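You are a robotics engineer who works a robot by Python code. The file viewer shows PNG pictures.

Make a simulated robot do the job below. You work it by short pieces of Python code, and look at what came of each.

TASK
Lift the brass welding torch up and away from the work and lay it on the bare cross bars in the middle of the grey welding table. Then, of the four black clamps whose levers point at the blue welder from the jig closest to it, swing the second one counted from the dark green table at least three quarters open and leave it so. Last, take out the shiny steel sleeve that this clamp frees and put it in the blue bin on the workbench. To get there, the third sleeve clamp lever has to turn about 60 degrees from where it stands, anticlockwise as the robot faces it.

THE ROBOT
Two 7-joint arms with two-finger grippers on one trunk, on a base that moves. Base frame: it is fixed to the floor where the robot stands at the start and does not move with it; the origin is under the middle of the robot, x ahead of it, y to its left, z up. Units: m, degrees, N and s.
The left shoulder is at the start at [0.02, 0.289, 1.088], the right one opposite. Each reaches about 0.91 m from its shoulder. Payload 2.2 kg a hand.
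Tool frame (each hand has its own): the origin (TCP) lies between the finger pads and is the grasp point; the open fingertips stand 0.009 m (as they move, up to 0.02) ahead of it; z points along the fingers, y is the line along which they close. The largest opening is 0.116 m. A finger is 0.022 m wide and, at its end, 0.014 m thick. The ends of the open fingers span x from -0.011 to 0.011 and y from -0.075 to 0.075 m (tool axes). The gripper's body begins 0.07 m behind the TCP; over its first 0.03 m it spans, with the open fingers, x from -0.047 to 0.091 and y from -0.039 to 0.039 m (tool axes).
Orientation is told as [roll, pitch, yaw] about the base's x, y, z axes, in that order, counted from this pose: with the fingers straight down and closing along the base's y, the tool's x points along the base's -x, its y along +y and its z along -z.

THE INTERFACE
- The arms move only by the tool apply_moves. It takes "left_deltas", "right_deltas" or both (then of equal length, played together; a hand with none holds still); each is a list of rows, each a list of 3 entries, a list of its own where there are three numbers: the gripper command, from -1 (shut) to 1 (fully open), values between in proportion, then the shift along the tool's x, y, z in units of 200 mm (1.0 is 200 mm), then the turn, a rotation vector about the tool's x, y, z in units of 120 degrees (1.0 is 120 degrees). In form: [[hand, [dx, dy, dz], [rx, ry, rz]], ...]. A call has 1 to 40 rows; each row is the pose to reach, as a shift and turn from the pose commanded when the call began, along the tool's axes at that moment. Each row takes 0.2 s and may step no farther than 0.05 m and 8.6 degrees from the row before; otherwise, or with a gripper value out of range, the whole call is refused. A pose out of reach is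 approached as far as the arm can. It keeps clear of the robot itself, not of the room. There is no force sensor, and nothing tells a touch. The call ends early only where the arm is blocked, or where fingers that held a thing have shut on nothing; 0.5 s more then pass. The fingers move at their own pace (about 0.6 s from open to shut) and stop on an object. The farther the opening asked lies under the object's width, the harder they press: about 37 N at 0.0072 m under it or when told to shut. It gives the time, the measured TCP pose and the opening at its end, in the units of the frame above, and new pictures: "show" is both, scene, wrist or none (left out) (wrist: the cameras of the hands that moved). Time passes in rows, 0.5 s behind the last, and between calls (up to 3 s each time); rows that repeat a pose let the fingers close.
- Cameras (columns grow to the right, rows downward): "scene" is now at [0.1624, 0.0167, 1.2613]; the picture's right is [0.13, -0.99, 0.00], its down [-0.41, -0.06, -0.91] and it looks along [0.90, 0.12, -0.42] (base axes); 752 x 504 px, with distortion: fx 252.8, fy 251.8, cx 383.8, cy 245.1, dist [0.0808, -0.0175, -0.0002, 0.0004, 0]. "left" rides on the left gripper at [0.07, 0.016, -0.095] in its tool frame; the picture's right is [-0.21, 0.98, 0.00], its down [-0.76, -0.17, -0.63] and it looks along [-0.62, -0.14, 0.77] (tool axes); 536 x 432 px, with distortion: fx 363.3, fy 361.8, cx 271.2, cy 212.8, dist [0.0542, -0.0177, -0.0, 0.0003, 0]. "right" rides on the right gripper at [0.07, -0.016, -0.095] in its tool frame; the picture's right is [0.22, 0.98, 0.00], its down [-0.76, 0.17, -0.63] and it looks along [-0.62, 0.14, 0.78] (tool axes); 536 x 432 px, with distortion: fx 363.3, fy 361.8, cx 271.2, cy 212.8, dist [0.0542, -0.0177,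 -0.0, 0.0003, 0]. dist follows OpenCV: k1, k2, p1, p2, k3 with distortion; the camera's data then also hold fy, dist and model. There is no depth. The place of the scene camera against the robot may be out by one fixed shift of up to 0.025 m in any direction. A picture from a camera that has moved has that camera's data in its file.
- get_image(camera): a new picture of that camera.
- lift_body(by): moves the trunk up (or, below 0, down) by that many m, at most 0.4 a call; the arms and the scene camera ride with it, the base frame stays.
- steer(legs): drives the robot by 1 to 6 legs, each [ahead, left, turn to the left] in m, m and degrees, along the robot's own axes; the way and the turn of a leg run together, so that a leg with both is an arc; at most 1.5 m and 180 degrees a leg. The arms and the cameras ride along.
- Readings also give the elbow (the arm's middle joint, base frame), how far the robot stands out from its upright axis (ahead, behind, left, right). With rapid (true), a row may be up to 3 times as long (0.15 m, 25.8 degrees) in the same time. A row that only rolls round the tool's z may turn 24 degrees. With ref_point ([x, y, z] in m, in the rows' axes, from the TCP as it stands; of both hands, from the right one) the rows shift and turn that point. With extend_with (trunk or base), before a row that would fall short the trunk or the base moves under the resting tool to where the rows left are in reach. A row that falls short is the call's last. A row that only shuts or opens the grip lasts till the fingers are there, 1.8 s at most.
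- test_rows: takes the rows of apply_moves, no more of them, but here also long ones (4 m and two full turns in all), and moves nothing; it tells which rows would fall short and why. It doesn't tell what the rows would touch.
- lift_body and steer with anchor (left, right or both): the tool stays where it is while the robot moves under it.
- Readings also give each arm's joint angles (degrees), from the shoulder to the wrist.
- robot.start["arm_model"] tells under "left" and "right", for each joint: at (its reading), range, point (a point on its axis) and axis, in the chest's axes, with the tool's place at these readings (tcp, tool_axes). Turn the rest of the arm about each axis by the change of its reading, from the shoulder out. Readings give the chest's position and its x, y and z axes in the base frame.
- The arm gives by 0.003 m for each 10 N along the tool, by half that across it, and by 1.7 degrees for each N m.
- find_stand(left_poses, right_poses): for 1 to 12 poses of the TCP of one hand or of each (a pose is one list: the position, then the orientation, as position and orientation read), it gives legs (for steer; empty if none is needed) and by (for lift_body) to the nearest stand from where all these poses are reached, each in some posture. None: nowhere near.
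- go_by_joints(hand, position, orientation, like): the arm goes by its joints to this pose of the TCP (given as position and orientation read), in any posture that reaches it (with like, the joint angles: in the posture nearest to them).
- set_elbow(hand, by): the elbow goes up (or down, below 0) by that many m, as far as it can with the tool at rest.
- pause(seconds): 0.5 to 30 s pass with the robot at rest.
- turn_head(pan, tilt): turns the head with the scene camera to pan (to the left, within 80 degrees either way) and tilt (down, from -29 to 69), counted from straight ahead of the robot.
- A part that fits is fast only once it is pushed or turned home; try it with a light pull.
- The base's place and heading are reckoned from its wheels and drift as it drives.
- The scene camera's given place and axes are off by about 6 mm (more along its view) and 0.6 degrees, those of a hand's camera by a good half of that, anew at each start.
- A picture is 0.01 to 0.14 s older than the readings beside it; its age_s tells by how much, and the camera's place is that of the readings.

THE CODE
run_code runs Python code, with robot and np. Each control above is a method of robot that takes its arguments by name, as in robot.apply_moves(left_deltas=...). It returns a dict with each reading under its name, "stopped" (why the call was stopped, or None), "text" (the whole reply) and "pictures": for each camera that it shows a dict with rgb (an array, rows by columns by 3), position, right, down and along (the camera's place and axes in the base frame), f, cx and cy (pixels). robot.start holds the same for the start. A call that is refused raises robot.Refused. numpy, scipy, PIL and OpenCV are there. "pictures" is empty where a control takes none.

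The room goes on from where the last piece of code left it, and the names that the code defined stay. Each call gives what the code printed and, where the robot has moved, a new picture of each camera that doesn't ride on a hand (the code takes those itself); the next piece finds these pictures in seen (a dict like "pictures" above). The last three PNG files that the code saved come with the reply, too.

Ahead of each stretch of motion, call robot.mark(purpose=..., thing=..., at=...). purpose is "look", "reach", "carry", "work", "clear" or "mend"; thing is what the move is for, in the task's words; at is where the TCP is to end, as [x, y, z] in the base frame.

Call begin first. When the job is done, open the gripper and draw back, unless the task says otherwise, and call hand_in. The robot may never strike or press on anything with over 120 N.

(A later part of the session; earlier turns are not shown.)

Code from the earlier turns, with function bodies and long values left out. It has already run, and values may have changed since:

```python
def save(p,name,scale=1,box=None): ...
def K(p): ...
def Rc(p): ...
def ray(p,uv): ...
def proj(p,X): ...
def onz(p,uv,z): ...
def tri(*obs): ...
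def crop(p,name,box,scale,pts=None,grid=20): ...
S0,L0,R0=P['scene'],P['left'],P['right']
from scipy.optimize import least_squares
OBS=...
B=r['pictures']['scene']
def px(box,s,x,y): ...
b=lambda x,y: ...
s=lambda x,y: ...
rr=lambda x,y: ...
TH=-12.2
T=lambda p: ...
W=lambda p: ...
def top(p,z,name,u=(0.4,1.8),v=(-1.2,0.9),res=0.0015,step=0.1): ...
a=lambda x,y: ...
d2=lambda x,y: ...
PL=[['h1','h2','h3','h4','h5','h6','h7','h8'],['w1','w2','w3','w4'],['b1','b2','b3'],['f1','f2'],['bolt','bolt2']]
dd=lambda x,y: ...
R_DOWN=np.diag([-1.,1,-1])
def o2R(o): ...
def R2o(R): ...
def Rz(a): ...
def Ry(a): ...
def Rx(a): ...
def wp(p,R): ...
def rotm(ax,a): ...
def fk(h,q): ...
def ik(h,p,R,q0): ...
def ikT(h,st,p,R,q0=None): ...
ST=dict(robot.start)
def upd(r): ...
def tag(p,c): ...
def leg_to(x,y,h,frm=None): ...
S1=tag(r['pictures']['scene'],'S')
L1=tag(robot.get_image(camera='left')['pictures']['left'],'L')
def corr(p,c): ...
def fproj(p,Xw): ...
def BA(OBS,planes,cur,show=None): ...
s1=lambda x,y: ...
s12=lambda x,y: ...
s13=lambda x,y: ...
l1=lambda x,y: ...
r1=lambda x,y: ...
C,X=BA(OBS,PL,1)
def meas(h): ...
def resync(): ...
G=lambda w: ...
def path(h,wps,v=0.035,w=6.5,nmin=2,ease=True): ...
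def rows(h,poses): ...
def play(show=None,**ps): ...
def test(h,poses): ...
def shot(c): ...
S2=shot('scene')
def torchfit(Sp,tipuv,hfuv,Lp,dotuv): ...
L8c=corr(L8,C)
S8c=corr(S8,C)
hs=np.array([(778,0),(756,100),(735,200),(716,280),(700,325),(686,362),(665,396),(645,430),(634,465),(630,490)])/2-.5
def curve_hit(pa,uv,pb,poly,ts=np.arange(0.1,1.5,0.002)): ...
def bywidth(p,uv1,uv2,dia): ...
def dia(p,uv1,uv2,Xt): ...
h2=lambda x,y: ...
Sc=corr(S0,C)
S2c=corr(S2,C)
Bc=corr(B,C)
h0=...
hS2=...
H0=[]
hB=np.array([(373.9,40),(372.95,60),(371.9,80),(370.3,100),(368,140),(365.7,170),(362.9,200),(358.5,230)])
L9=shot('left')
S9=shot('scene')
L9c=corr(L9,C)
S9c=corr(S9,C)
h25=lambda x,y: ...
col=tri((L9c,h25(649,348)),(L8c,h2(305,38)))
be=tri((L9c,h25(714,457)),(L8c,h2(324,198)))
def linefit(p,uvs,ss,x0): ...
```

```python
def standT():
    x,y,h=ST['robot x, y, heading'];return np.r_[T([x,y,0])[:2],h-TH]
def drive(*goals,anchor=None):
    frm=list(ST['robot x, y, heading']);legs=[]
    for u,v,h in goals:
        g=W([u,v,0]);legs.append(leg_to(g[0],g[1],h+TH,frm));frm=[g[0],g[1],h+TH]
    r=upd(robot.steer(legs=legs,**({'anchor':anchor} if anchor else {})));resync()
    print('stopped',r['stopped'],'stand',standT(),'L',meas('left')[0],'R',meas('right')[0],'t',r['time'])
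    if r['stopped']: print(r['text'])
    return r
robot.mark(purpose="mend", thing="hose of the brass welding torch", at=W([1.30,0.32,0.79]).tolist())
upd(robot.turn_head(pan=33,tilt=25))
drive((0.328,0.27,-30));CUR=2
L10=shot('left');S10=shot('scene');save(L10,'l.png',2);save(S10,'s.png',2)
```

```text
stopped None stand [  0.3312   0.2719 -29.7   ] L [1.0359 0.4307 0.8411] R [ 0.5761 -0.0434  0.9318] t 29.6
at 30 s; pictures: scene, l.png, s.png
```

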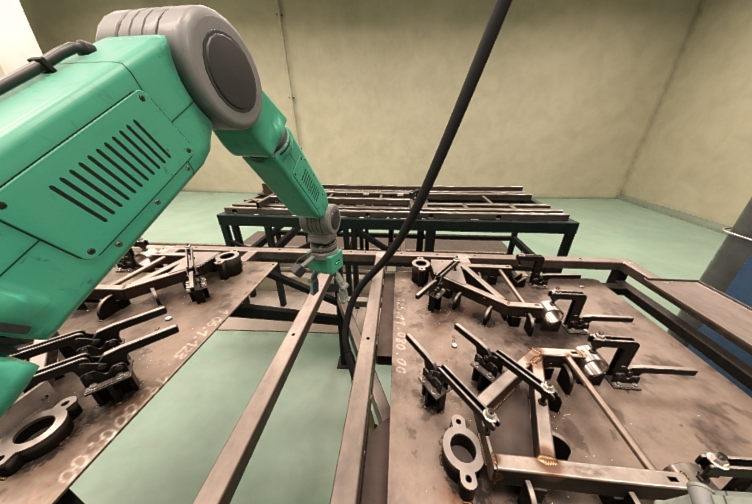

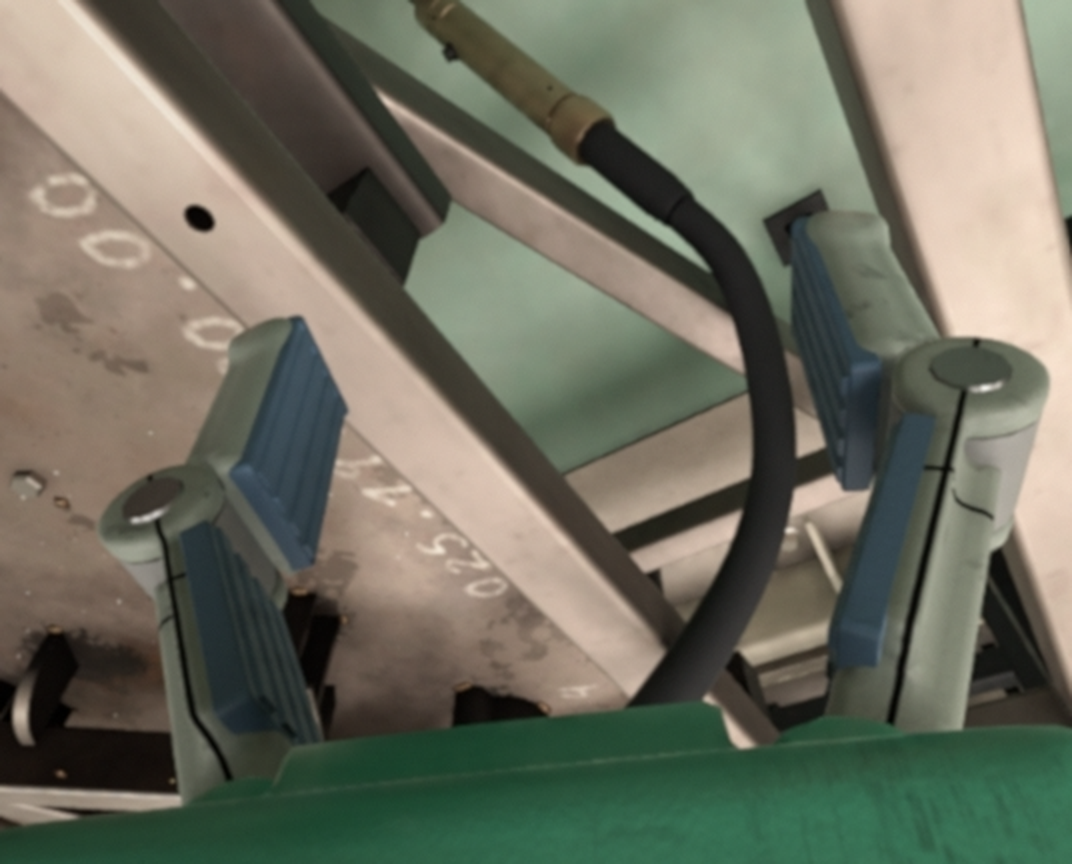

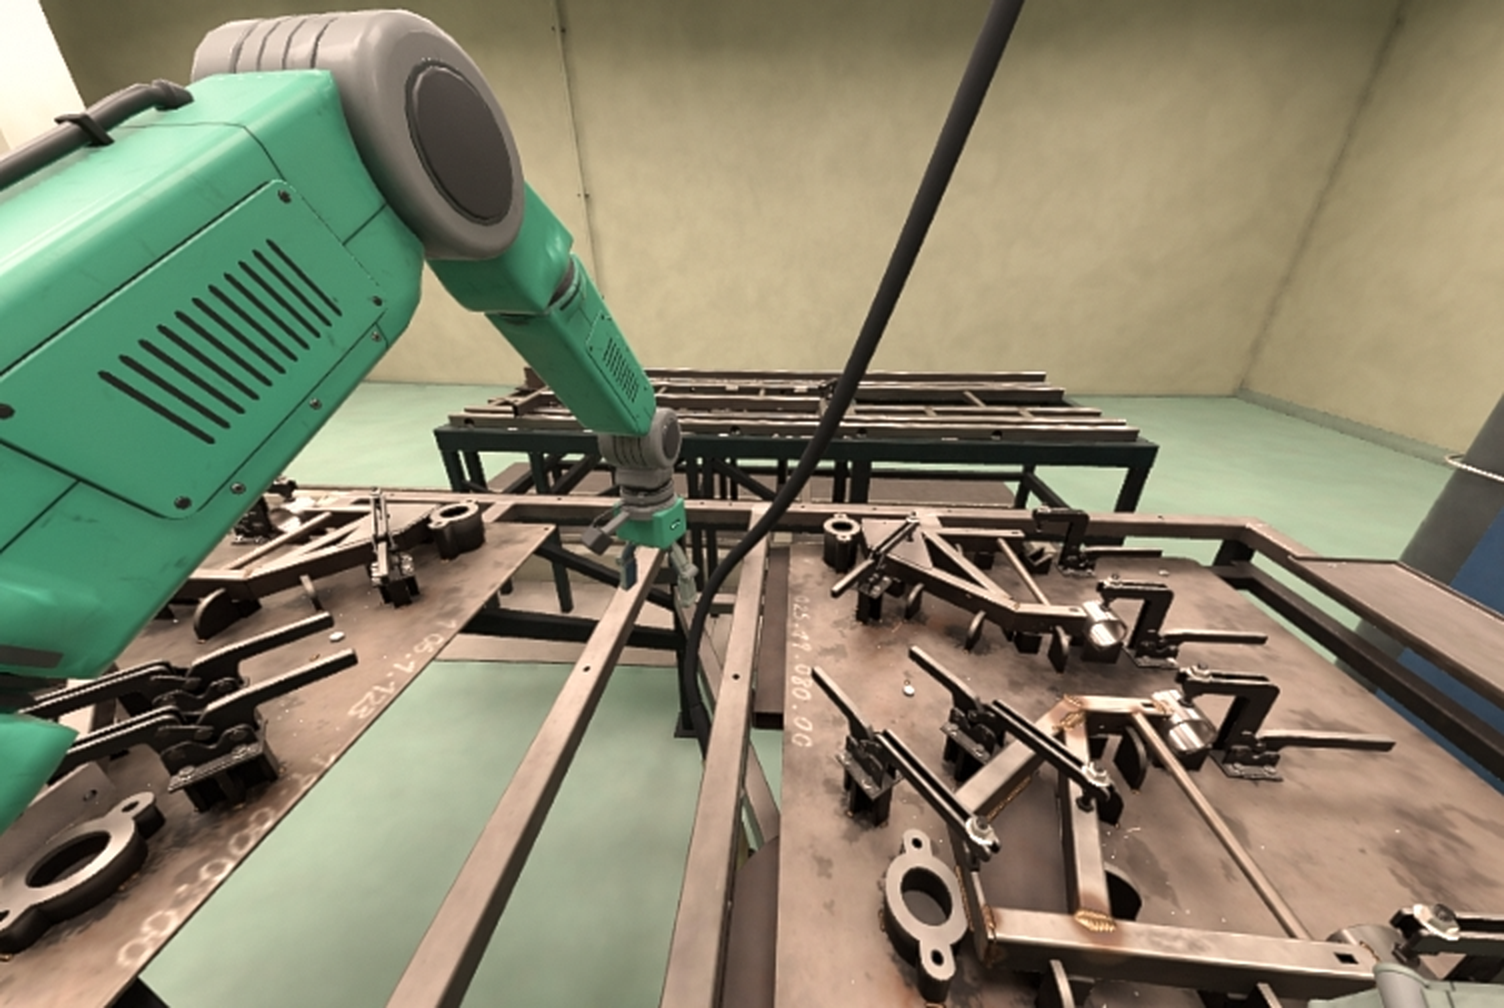

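```python
s10=lambda x,y:(S10,h2(x,y));l10=lambda x,y:(L10,h2(x,y))
OBS['h5']+=[s10(736,676.5),l10(200,217.5)];OBS['bolt3']+=[s10(908.5,690),l10(27,486)]
OBS['f1'].append(s10(938,957.5));OBS['f2'].append(s10(916.5,843));OBS['lev'].append(s10(915,650));OBS['lev1'].append(s10(816,670))
OBS['slot1'].append(s10(1347,958));OBS['slot3'].append(s10(1073,610))
OBS['h10']=[s10(587,668),(L9,h25(954,412)),s12(498,490)];PL[0].append('h10')
OBS['l3']=[s10(1264,636),s13(936,590),a(744,309)];OBS['l2']=[s10(1392,743),a(882,398)]
OBS['bolt4']=[s10(1164,573),s13(702,371),a(639,259)];PL[4].append('bolt4')
C,X=BA(OBS,PL,2,['h5','h10','h3','h9','f1','slot1','slot3','l3','l2','bolt4','lev1'])
S10c=corr(S10,C);S9c=corr(S9,C);L10c=corr(L10,C)
def hose_center(p,v,u0,hw=9,th=None):
    g=p['rgb'][v,int(u0)-hw:int(u0)+hw+1].astype(float).mean(1);return g.round().astype(int).tolist()
hs10=np.array([h2(*q) for q in [(1008,0),(968,100),(926,200),(886,300),(850,380),(822,440),(792,488),(765,525),(735,555),(712,588),(697,630),(690,670),(694,710)]])
for q in hs10: print(curve_hit(S10c,q,S9c,hs,np.arange(.5,1.4,.002)))
for q in [(745,290),(768,380),(773,470),(757,560),(715,640),(672,698)]: print('L',curve_hit(L10c,h2(*q),S10c,hs10))
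crop(S10,'s.png',(320,180,450,330),7)
```

```text
cost 64.77610453183985 360
[[0.006, 0.0021, -0.0049], [-0.0031, 0.0059, -0.0028], [0.0003, 0.0024, -0.0018], [-0.0005, 0.0001, -0.0086], [-0.0016, -0.003, 0.0002], [-0.0059, 0.0029, 0.0003], [-0.0027, 0.0021, -0.0125], [-0.0023, 0.0025, -0.0052], [0.0009, 0.0003, -0.004]]
h5 [0.9985 0.3262 0.7195] [0.002  0.0018 0.0024] [0.2, 0.6, 0.2, 0.6, 0.4, 0.6, 0.3]
h10 [1.0016 0.5313 0.7197] [0.0023 0.0017 0.0024] [1.4, 0.3, 1.0]
h3 [0.6513 0.3285 0.7195] [0.0019 0.0019 0.0024] [0.2, 0.4, 0.4, 0.0, 0.5, 0.3]
h9 [1.3511 0.3235 0.7196] [0.0038 0.0023 0.0024] [0.7, 0.2]
f1 [0.7328 0.122  0.6877] [0.0019 0.002  0.0025] [0.5, 0.2, 0.1, 0.2, 0.1, 0.2]
slot1 [ 0.7415 -0.1897  0.7281] [0.002  0.0027 0.0028] [0.4, 0.4, 0.5, 0.1]
slot3 [ 1.173  -0.1935  0.7263] [0.0038 0.0033 0.0031] [0.3, 0.5, 0.5, 0.5]
l3 [ 1.171  -0.4719  0.6961] [0.0039 0.0054 0.0038] [0.2, 0.4, 0.2]
l2 [ 0.9843 -0.4663  0.6972] [0.0028 0.0047 0.0035] [0.2, 0.3]
bolt4 [ 1.4151 -0.4966  0.6448] [0.0038 0.0045 0.0026] [0.1, 0.1, 0.1]
lev1 [0.9781 0.2212 0.763 ] [0.0022 0.002  0.0026] [0.3, 0.7, 0.6, 0.2, 0.4, 1.1]
(array([1.0648, 0.0922, 1.4243]), np.float64(219.4), array([ 424.4, -217. ]))
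(array([1.1082, 0.1006, 1.3699]), np.float64(129.8), array([ 414.2, -127.8]))
(array([1.1316, 0.1221, 1.2921]), np.float64(41.2), array([397.6, -40.7]))
(array([1.1324, 0.1525, 1.1932]), np.float64(0.4), array([380.1,  37.4]))
(array([1.1578, 0.1842, 1.0932]), np.float64(0.3), array([368.2,  93.7]))
(array([1.1795, 0.2152, 1.0011]), np.float64(0.2), array([359.2, 132. ]))
(array([1.2172, 0.2565, 0.9054]), np.float64(0.2), array([349.9, 160.7]))
(array([1.2601, 0.3022, 0.812 ]), np.float64(0.1), array([341.7, 181.7]))
(array([1.3107, 0.3632, 0.715 ]), np.float64(0.1), array([331.7, 198. ]))
(array([1.2988, 0.4089, 0.6442]), np.float64(0.1), array([322.1, 214.2]))
(array([1.2664, 0.4368, 0.5658]), np.float64(0.0), array([316.2, 233.8]))
(array([1.2081, 0.4417, 0.5196]), np.float64(7.0), array([312.7, 251.2]))
(array([1.0755, 0.4061, 0.5678]), np.float64(22.8), array([308.4, 266.4]))
L (array([1.2584, 0.4516, 0.486 ]), np.float64(0.1), array([345. , 331.3]))
L (array([1.29  , 0.4411, 0.5481]), np.float64(0.1), array([348.2, 314. ]))
L (array([1.3145, 0.4219, 0.6017]), np.float64(0.1), array([353.4, 299.6]))
L (array([1.3235, 0.3951, 0.6561]), np.float64(0.1), array([359.8, 287.5]))
L (array([1.3041, 0.3667, 0.7118]), np.float64(0.1), array([365.9, 278.6]))
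L (array([1.2853, 0.3458, 0.7479]), np.float64(0.1), array([370.7, 273.4]))
at 30 s; pictures: s.png
```

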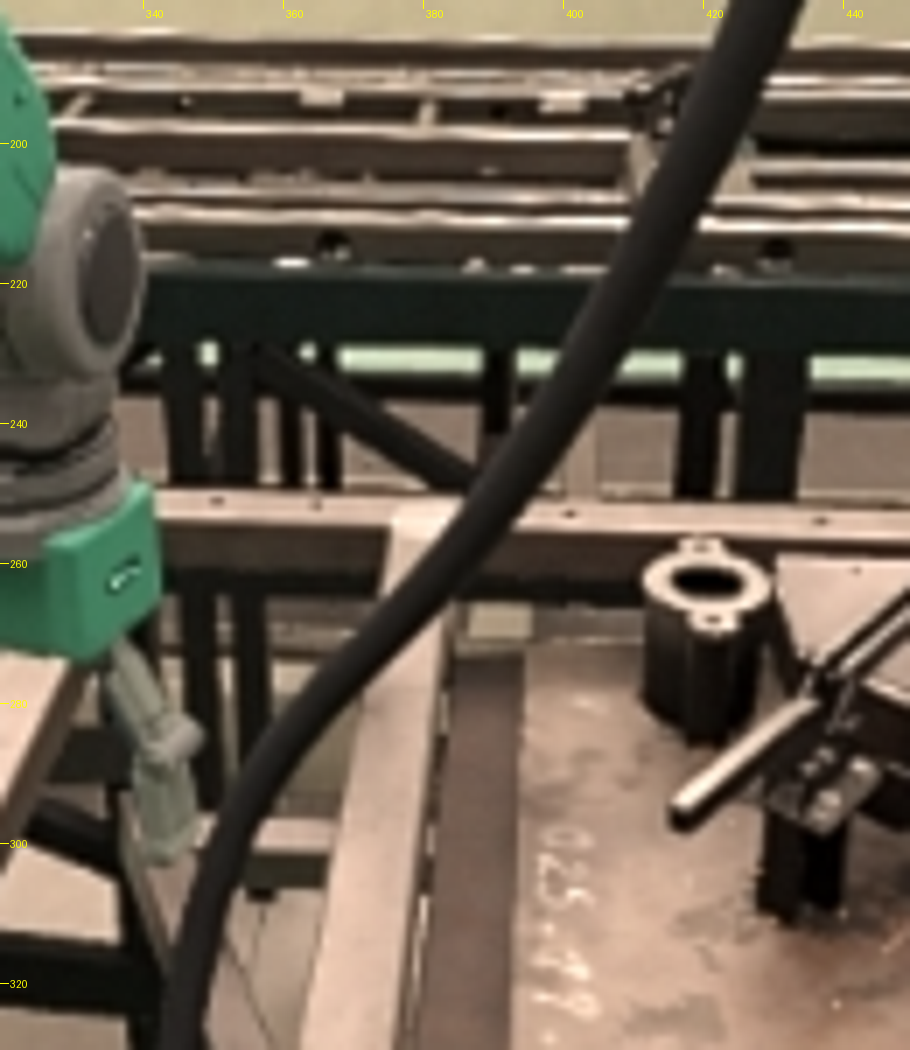

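```python
def unit(v): v=np.array(v,float);return v/np.linalg.norm(v)
def frame(z,x):
    z=unit(z);x=unit(np.array(x)-z*(np.array(x)@z));return np.c_[x,np.cross(z,x),z]
def boxpts(x,y,z,st=0.008):
    g=[np.linspace(a_,b_,max(2,int((b_-a_)/st)+1)) for a_,b_ in(x,y,z)];return np.stack(np.meshgrid(*g),-1).reshape(-1,3)
def handpts(h,w):
    sgn=1 if h=='left' else -1
    return np.r_[boxpts((-.011,.011),(w/2,w/2+.016),(-.02,.02)),boxpts((-.011,.011),(-w/2-.016,-w/2),(-.02,.02)),
     boxpts((-.014,.014),(w/2,w/2+.022),(-.07,-.015)),boxpts((-.014,.014),(-w/2-.022,-w/2),(-.07,-.015)),
     boxpts((-.047,.035),(-.042,.042),(-.13,-.07)),boxpts((.05,.10),(sgn*.016-.025,sgn*.016+.025),(-.135,-.078)),boxpts((-.05,.05),(-.05,.05),(-.255,-.13),.012)]
def sdbox(Pp,lo,hi):
    q=np.maximum(np.array(lo)-Pp,Pp-np.array(hi));return np.linalg.norm(np.maximum(q,0),axis=1)+np.minimum(q.max(1),0)
def sdcap(Pp,a_,b_,r):
    a_,b_=np.array(a_),np.array(b_);t=np.clip((Pp-a_)@(b_-a_)/((b_-a_)@(b_-a_)),0,1);return np.linalg.norm(Pp-a_-np.outer(t,b_-a_),axis=1)-r
ENV={'rbar':lambda Q:sdbox(Q,[.45,.302,.68],[1.55,.349,.722]),'lbar':lambda Q:sdbox(Q,[.45,.509,.68],[1.55,.555,.722]),
'farlever':lambda Q:sdcap(Q,[1.13,.188,.765],[1.36,.02,.775],.015),'lev1':lambda Q:sdcap(Q,[.978,.221,.76],[.79,.085,.775],.015),'lev':lambda Q:sdcap(Q,[1.02,.092,.76],[.854,-.045,.775],.015),'lplate':lambda Q:sdbox(Q,[.6,.745,.72],[1.4,1.6,.73])}
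def clear(h,poses,env=None):
    out={}
    for i,(p,R,g) in enumerate(poses):
        Q=handpts(h,max((g+1)*.058,0.008))@R.T+p
        for n,f in (env or ENV).items():
            d_=f(Q).min()
            if n not in out or d_<out[n][0]: out[n]=(round(float(d_),4),i)
    print(out);return min(v[0] for v in out.values())
gh=np.array([1.264,0.310,0.80]);th_=unit([-0.37,-0.5,0.78]);dh=unit([0.90,-0.40,-0.17]);RH=frame(dh,-th_)
pre=path('left',[(gh-dh*0.075+[0,0,0.005],RH,G(0.075))],w=7.5)
print(len(pre));m=clear('left',pre+[(gh+dh*.003,RH,G(0.075))])
RV=frame([0.95,-0.3,0],[0,0,-1])
t_=test('left',pre+[(gh,RH,0),(np.array([1.21,0.42,1.0]),RV,0),(np.array([1.12,0.44,1.25]),RV,0),(np.array([1.05,0.44,1.5]),RV,0),(np.array([1.05,0.44,1.6]),RV,0)])
```

```text
14
{'rbar': (0.0319, 14), 'lbar': (0.0664, 13), 'farlever': (0.0978, 14), 'lev1': (0.1379, 14), 'lev': (0.2233, 14), 'lplate': (0.2674, 13)}
every row is in reach
at 30 s; pictures: scene
```

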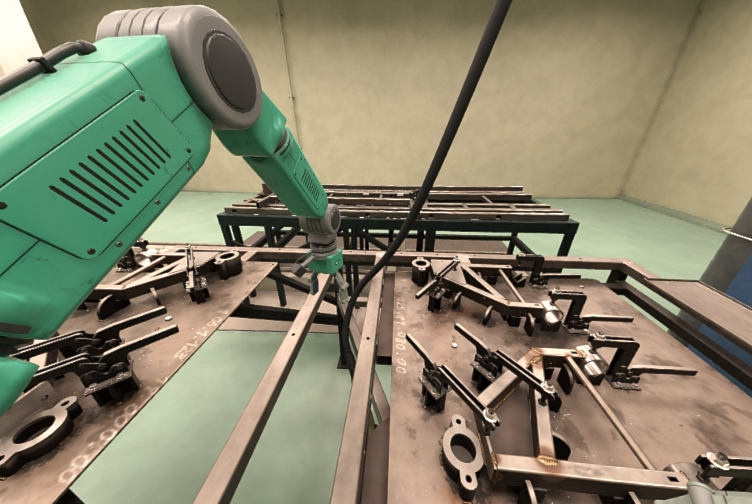

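```python
play(left=pre)
L11=shot('left');S11=shot('scene')
HP=np.array([(1.3235,.3951,.6561),(1.304,.367,.712),(1.285,.346,.748),gh,(1.217,.2565,.905)])
crop(L11,'l.png',(0,0,536,432),2.5,fproj(corr(L11,C),W(HP)));crop(S11,'s.png',(300,180,450,330),6)
```

```text
left at [1.1942 0.3408 0.8185] err mm [-2.3  0.7  0.7] rot err [-0.1 -0.1  0.1] open 0.0738 [105.2, 13.0, -12.7, 82.0, -13.0, 59.7, -25.4]
stopped: None t 33.4 chest [0.3846, 0.194, 1.0872]
at 33 s; pictures: scene, l.png, s.png
```

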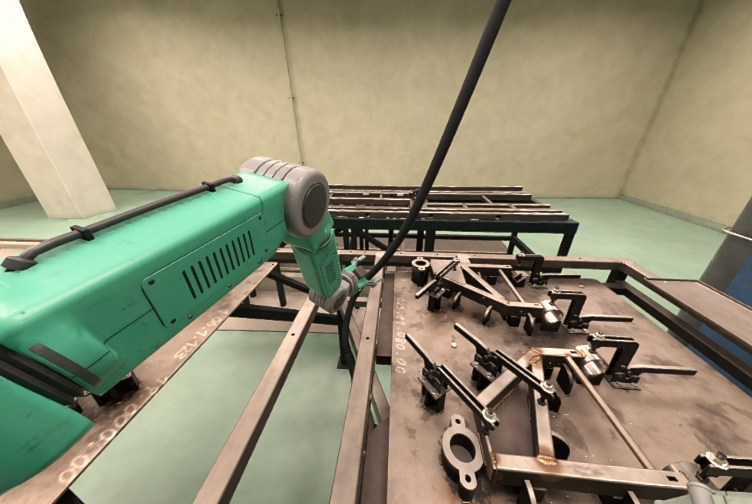

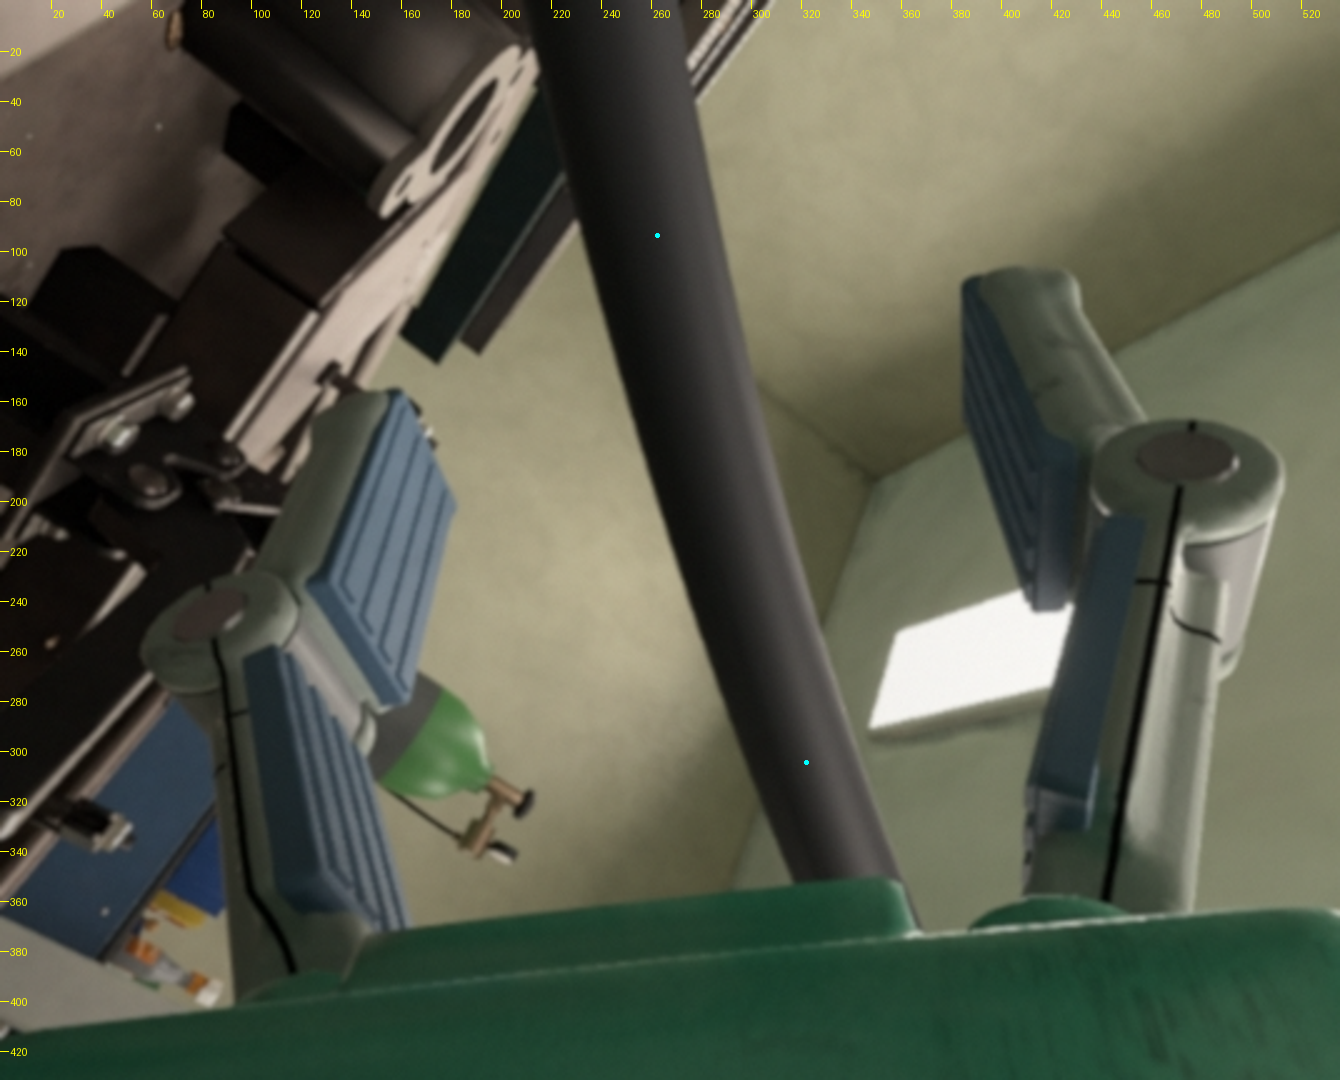

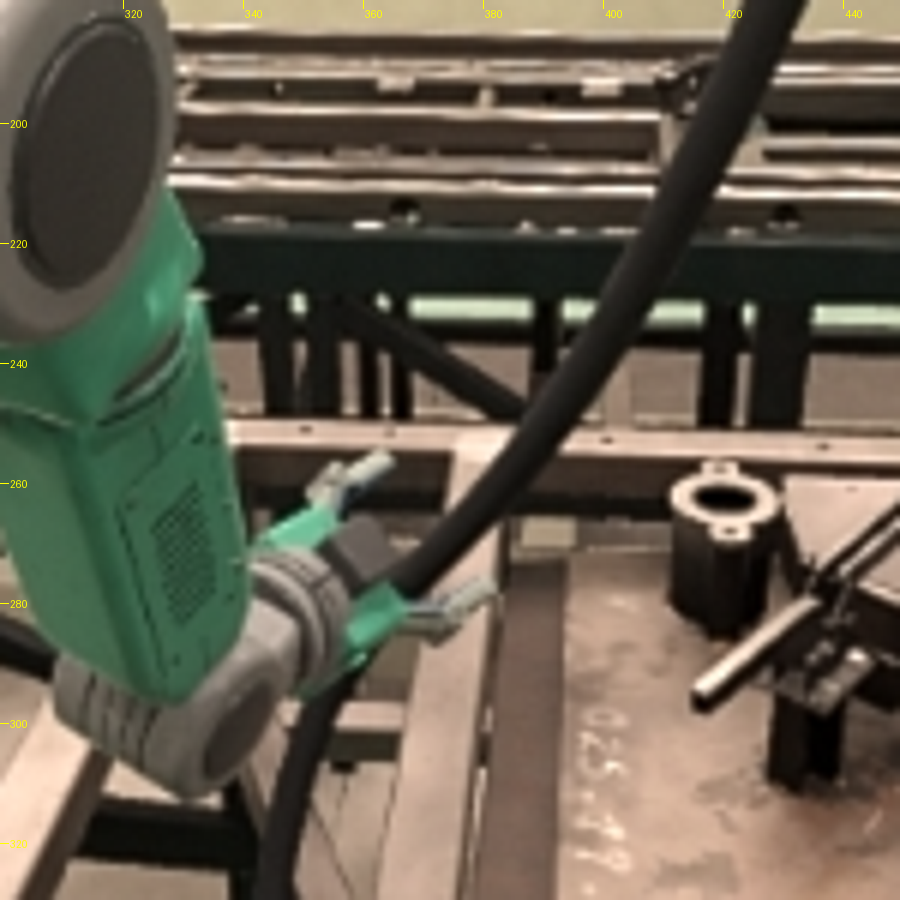

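```python
print(dia(corr(L11,C),h25(586,252),h25(724,220),gh))
gq=gh+dh*0.003
play(left=path('left',[(gq,RH,G(0.06))],v=0.028)+[(gq,RH,-1)])
r=play(left=[(gq,RH,-1)]) if ST['left_opening']>0.035 else ST
L12=shot('left');save(L12,'l0.png',1.5)
if 0.015<ST['left_opening']<0.035:
    robot.mark(purpose="mend", thing="brass welding torch", at=W([1.12,0.43,1.25]).tolist())
    RV=frame([0.94,-0.34,-0.03],[0,0,-1])
    play(left=path('left',[([1.24,0.39,0.89],frame([0.92,-0.37,-0.1],[0,0.3,-1]),-1),([1.19,0.435,1.06],RV,-1)],v=0.022,w=4))
L13=shot('left');S13=shot('scene');save(L13,'l.png',1.5);crop(S13,'s.png',(200,0,560,504),2.5)
```

```text
0.02753981796293386
left at [1.2678 0.3074 0.7998] err mm [ 1.1 -1.4  0.3] rot err [-0.3  0.3  0. ] open 0.0123 [93.9, 13.4, -10.5, 55.6, -13.9, 44.4, -20.7]
stopped: None t 36.4 chest [0.3857, 0.1938, 1.0878]
at 36 s; pictures: scene, l0.png, l.png, s.png
```

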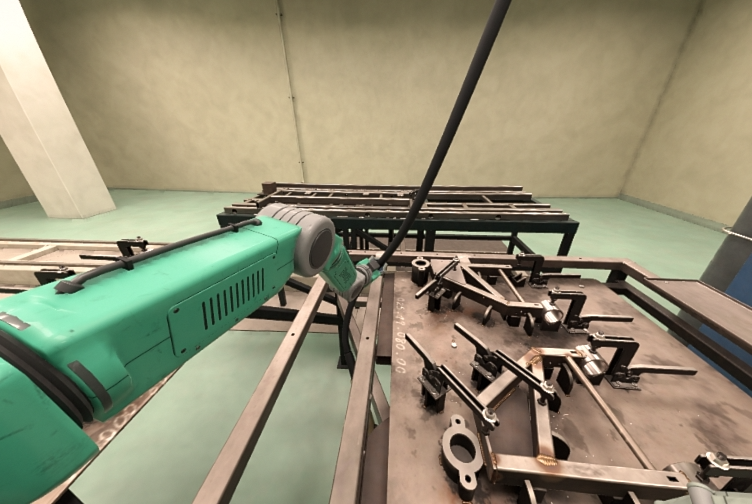

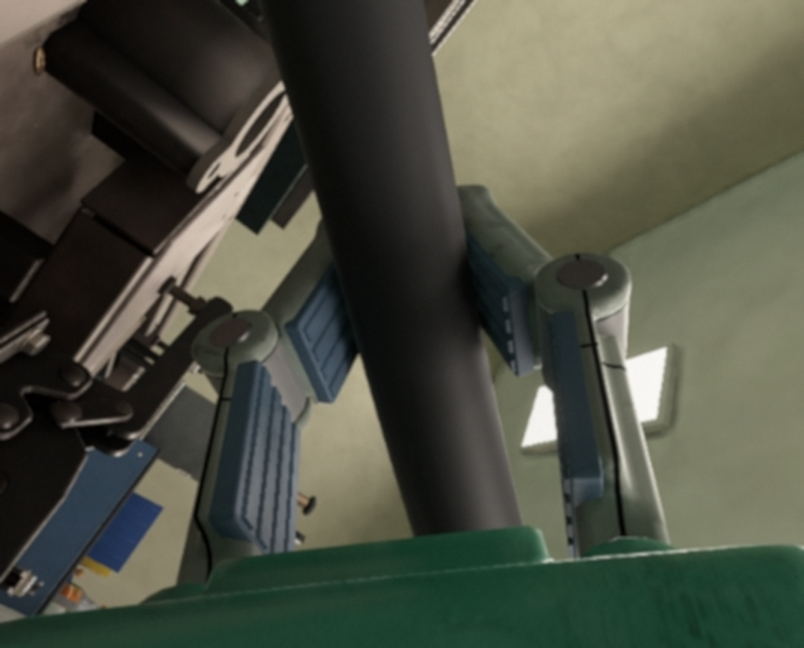

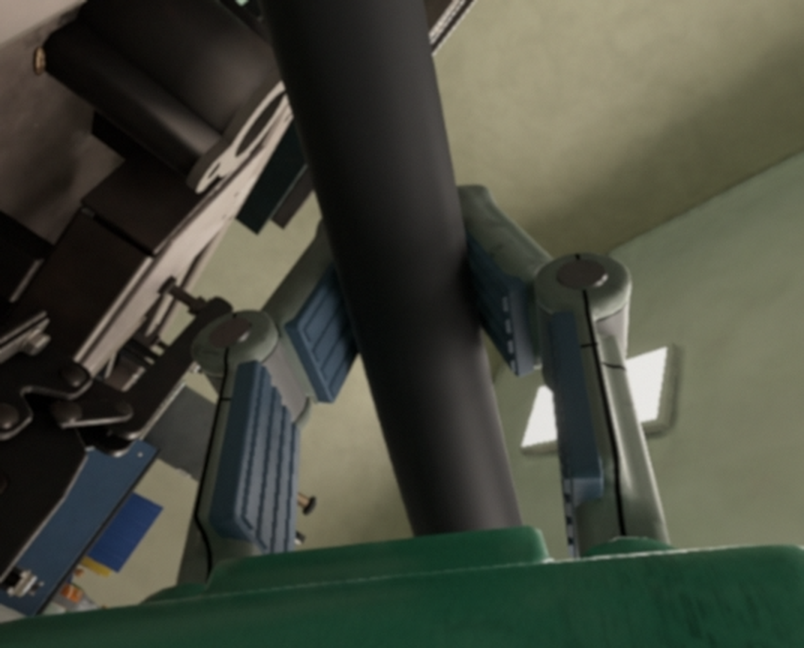

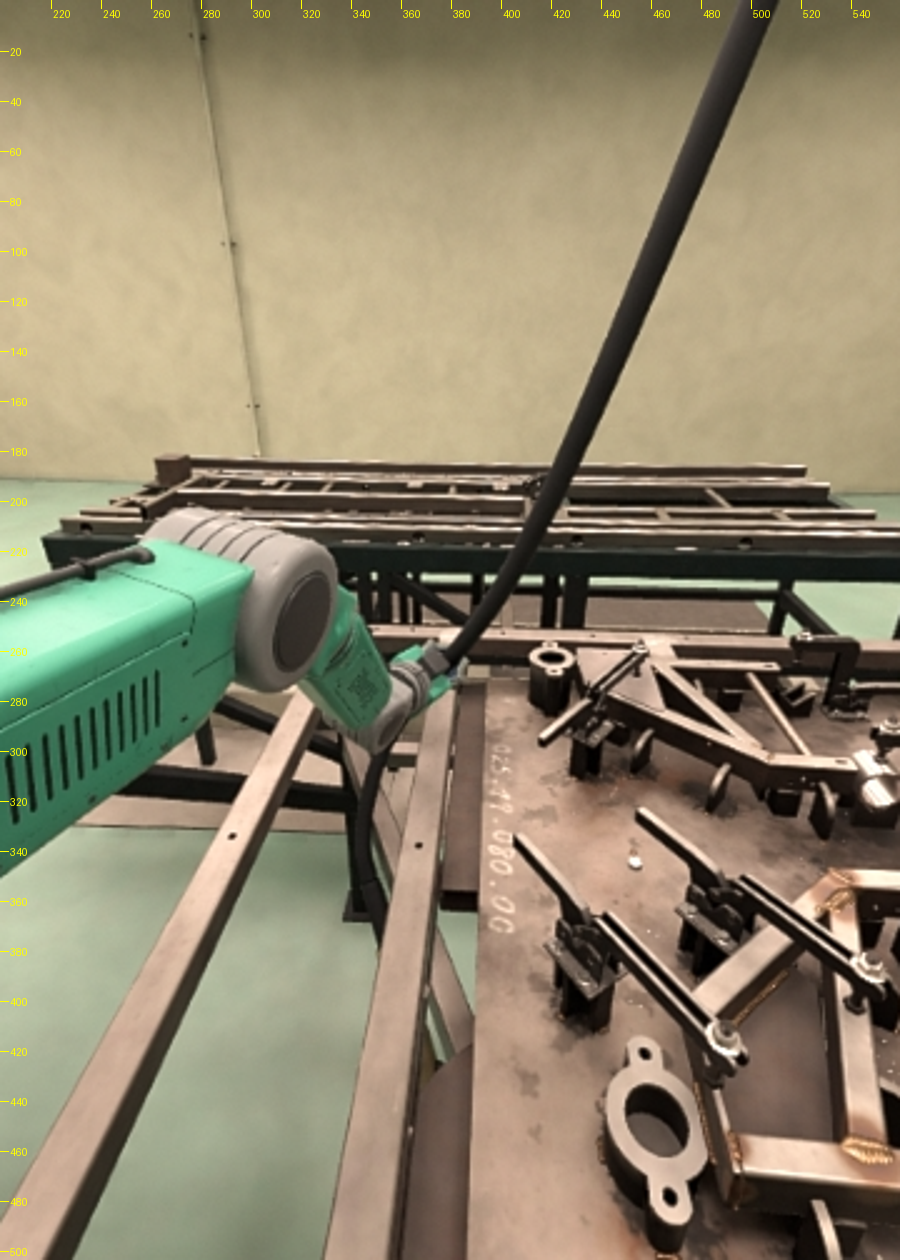

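```python
robot.mark(purpose="mend", thing="brass welding torch", at=W([1.19,0.435,1.04]).tolist())
RV=frame([0.94,-0.34,-0.03],[0,0,-1])
play(left=path('left',[([1.24,0.385,0.89],frame([0.92,-0.37,-0.1],[0,0.3,-1]),-1),([1.19,0.435,1.04],RV,-1)],v=0.02,w=4))
L13=shot('left');S13=shot('scene');save(L13,'l.png',1.5);crop(S13,'s.png',(200,0,560,504),2.5)
```

```text
left at [1.2011 0.4325 0.9694] err mm [ 11.1  -2.5 -70.6] rot err [ 6.6  1.4 -0.2] open 0.0138 [130.9, 28.3, -12.5, 96.3, -23.1, 55.2, -2.5]
stopped: stopped in row 15 (left hand): the arm was blocked; the commanded pose is now the measured one t 40.8 chest [0.3915, 0.1955, 1.0876]
time: 40.8
left_position: [1.2654, 0.1689, 0.9694]
left_orientation: [47.3, -82.2, -79.5]
left_opening: 0.0138
left_joint angles: [130.9, 28.3, -12.5, 96.3, -23.1, 55.2, -2.5]
left_elbow: [0.901, 0.355, 1.2709]
right_position: [0.5555, -0.1657, 0.9323]
right_orientation: [-0.2, 0.2, -41.8]
right_opening: 0.1147
right_joint angles: [155.7, 1.1, 24.7, 126.7, -20.1, -32.6, 39.4]
right_elbow: [0.3387, -0.1436, 1.4078]
left joints allow a turn about the tool's z of: [310.0, -290.0]
trunk travel left (down, up): [-0.231, 0.259]
robot x, y, heading: [0.3808, 0.1954, -41.9]
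stands out: [0.703, 0.309, 0.606, 0.346]
chest position: [0.3915, 0.1955, 1.0876]
chest axes: [[0.7445, -0.6676, -0.0087], [0.6675, 0.7445, -0.0071], [0.0112, -0.0005, 0.9999]]
head pan, tilt: [32.9, 24.9]
stopped in row 15 (left hand): the arm was blocked; the commanded pose is now the measured one
at 41 s; pictures: scene, l.png, s.png
```

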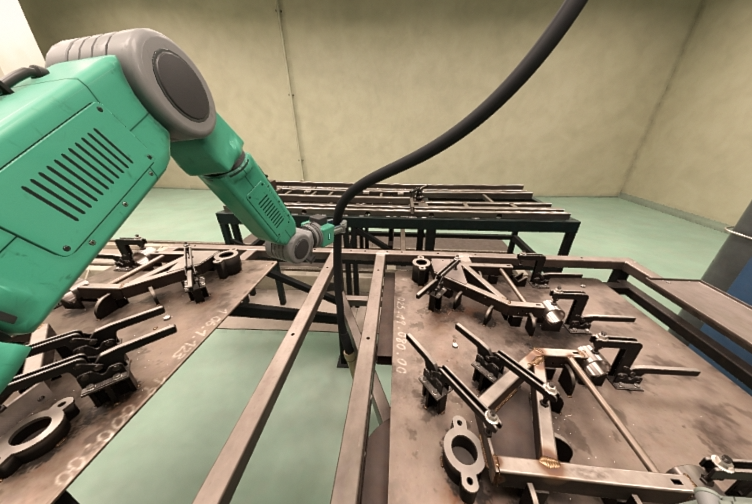

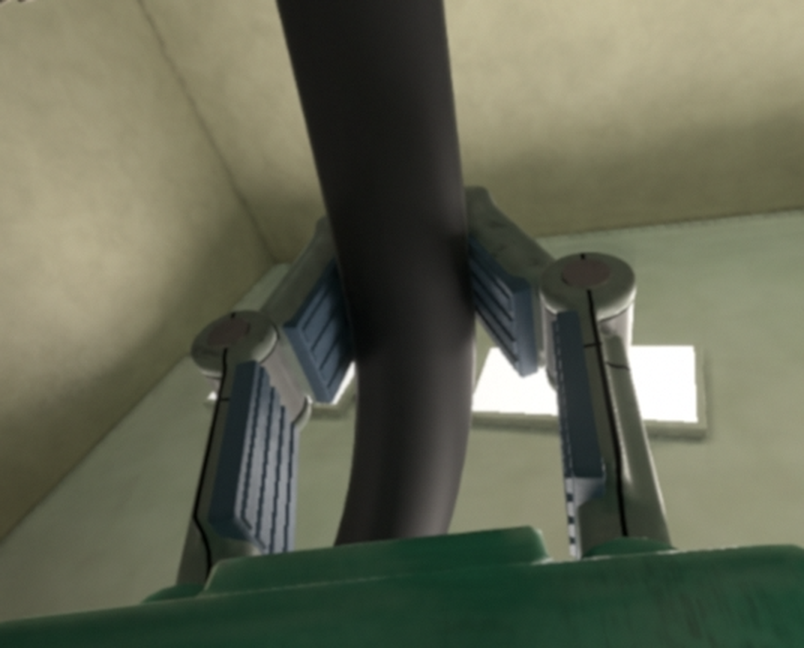

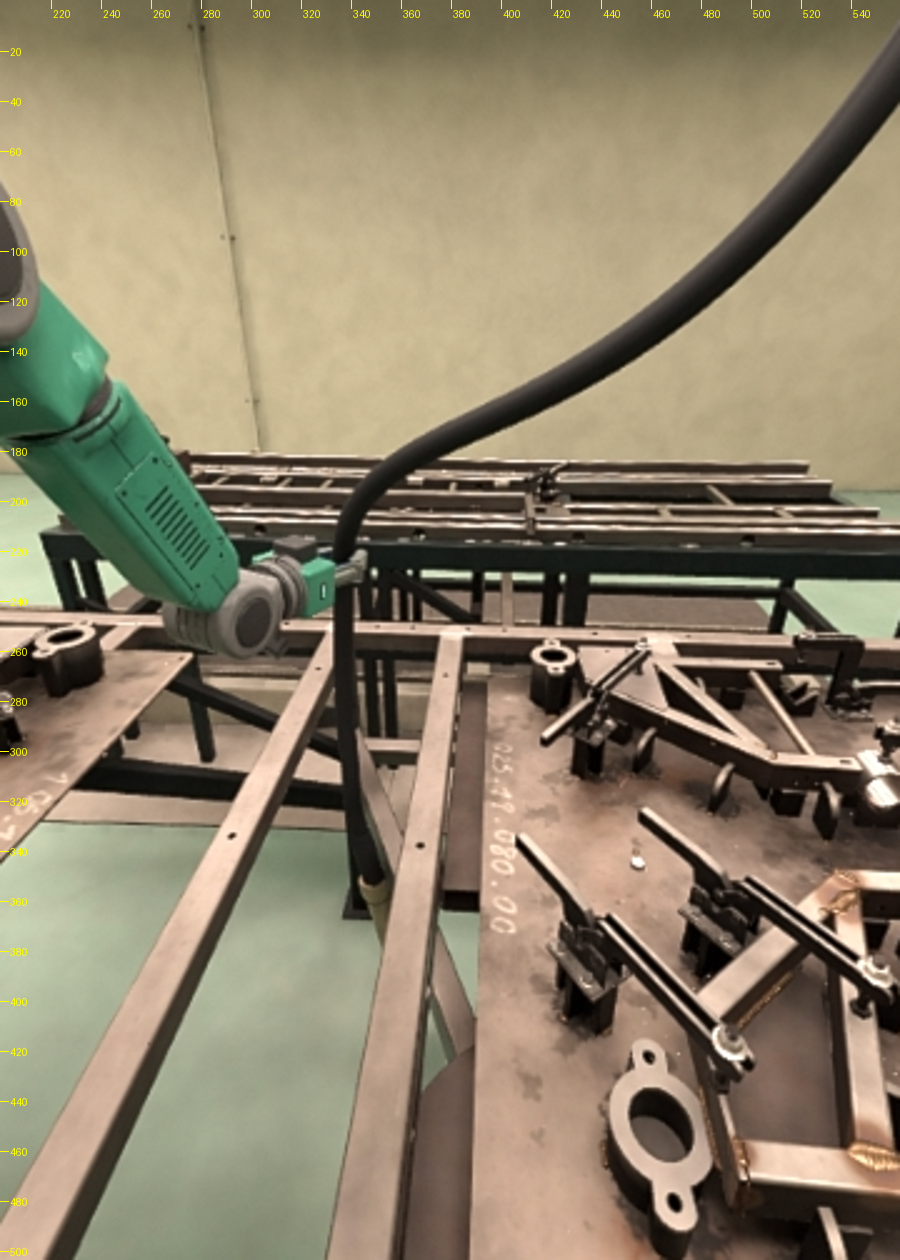

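```python
resync()
RV=frame([0.94,-0.34,-0.08],[0,0.1,-1])
robot.mark(purpose="mend", thing="brass welding torch", at=W([1.07,0.45,0.97]).tolist())
play(left=path('left',[([1.17,0.447,0.96],RV,-1),([1.07,0.45,0.975],RV,-1)],v=0.016,w=4))
print(ST['chest axes'])
S14=shot('scene');crop(S14,'s.png',(200,0,560,504),2.5)
```

```text
left at [1.0667 0.4474 0.9803] err mm [-3.3 -2.6  5.3] rot err [-0.4 -0.5  0.1] open 0.0145 [142.2, 28.5, -18.8, 123.8, -22.8, 72.7, -9.6]
stopped: None t 44.2 chest [0.3882, 0.1948, 1.0873]
[[0.7445, -0.6676, -0.0055], [0.6676, 0.7445, -0.0045], [0.0071, -0.0003, 1.0]]
at 44 s; pictures: scene, s.png
```

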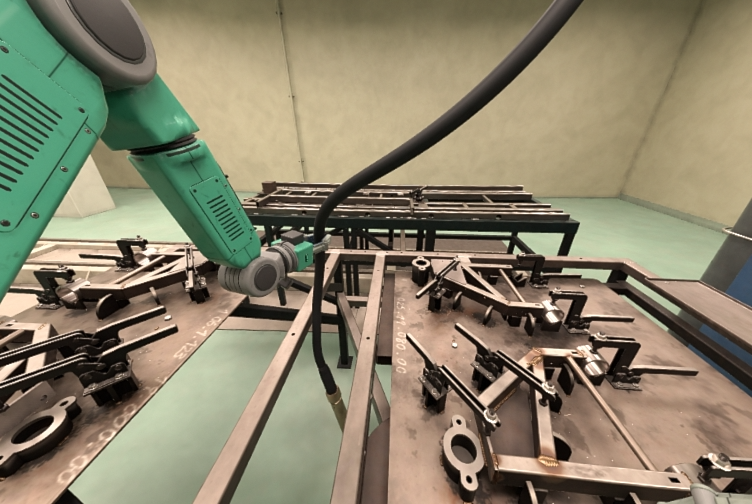

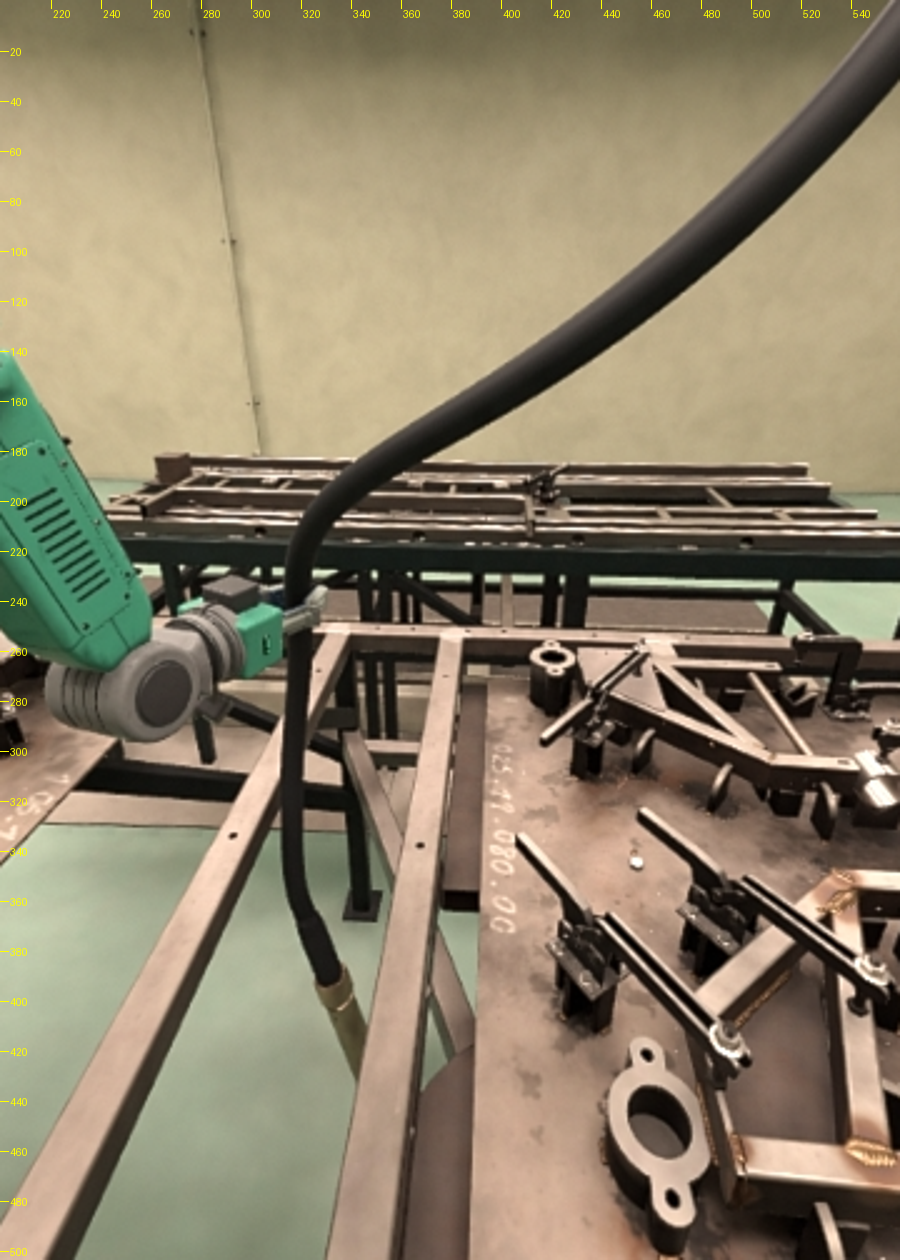

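```python
RV2=frame([0.94,-0.34,0.05],[0,0.08,-1])
up=path('left',[([1.075,0.445,1.30],RV2,-1)],v=0.028)
t_=test('left',up+[(np.array([1.075,0.445,z]),RV2,-1) for z in (1.4,1.5,1.6,1.65)])
robot.mark(purpose="mend", thing="brass welding torch", at=W([1.075,0.445,1.30]).tolist())
play(left=up)
print(ST['chest axes'],T(ST['left_elbow']))
S15=shot('scene');crop(S15,'s.png',(200,0,560,504),2.5)
```

```text
every row is in reach
left at [1.0717 0.4502 1.307 ] err mm [-3.3  5.2  7. ] rot err [-1.1 -1.3  0.3] open 0.0131 [164.3, -9.4, -42.7, 114.6, -36.0, 51.2, 42.9]
stopped: None t 50.7 chest [0.3883, 0.1946, 1.0858]
[[0.7445, -0.6676, -0.0048], [0.6676, 0.7445, -0.004], [0.0062, -0.0003, 1.0]] [0.5752 0.4193 1.4298]
at 51 s; pictures: scene, s.png
```

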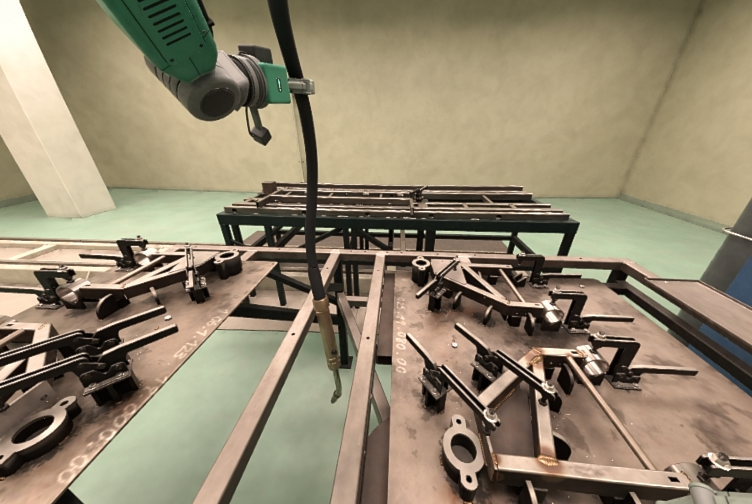

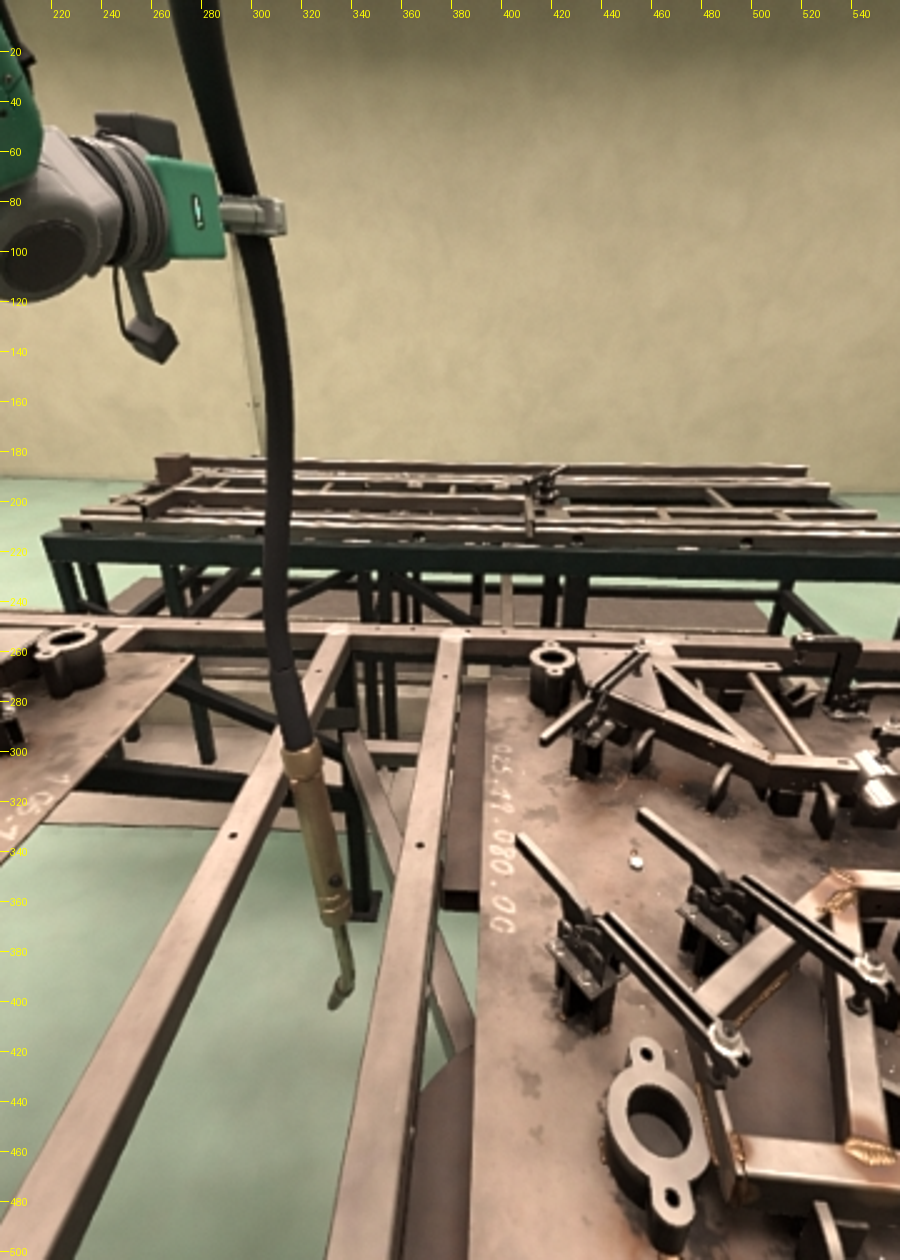

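```python
robot.mark(purpose="look", thing="hose of the brass welding torch", at=W([1.075,0.445,1.30]).tolist())
S16=shot('scene');crop(S16,'s0.png',(280,260,380,420),7)
upd(robot.turn_head(pan=25,tilt=-15))
S17=shot('scene');save(S17,'s.png',2)
```

```text
at 53 s; pictures: scene, s0.png, s.png
```

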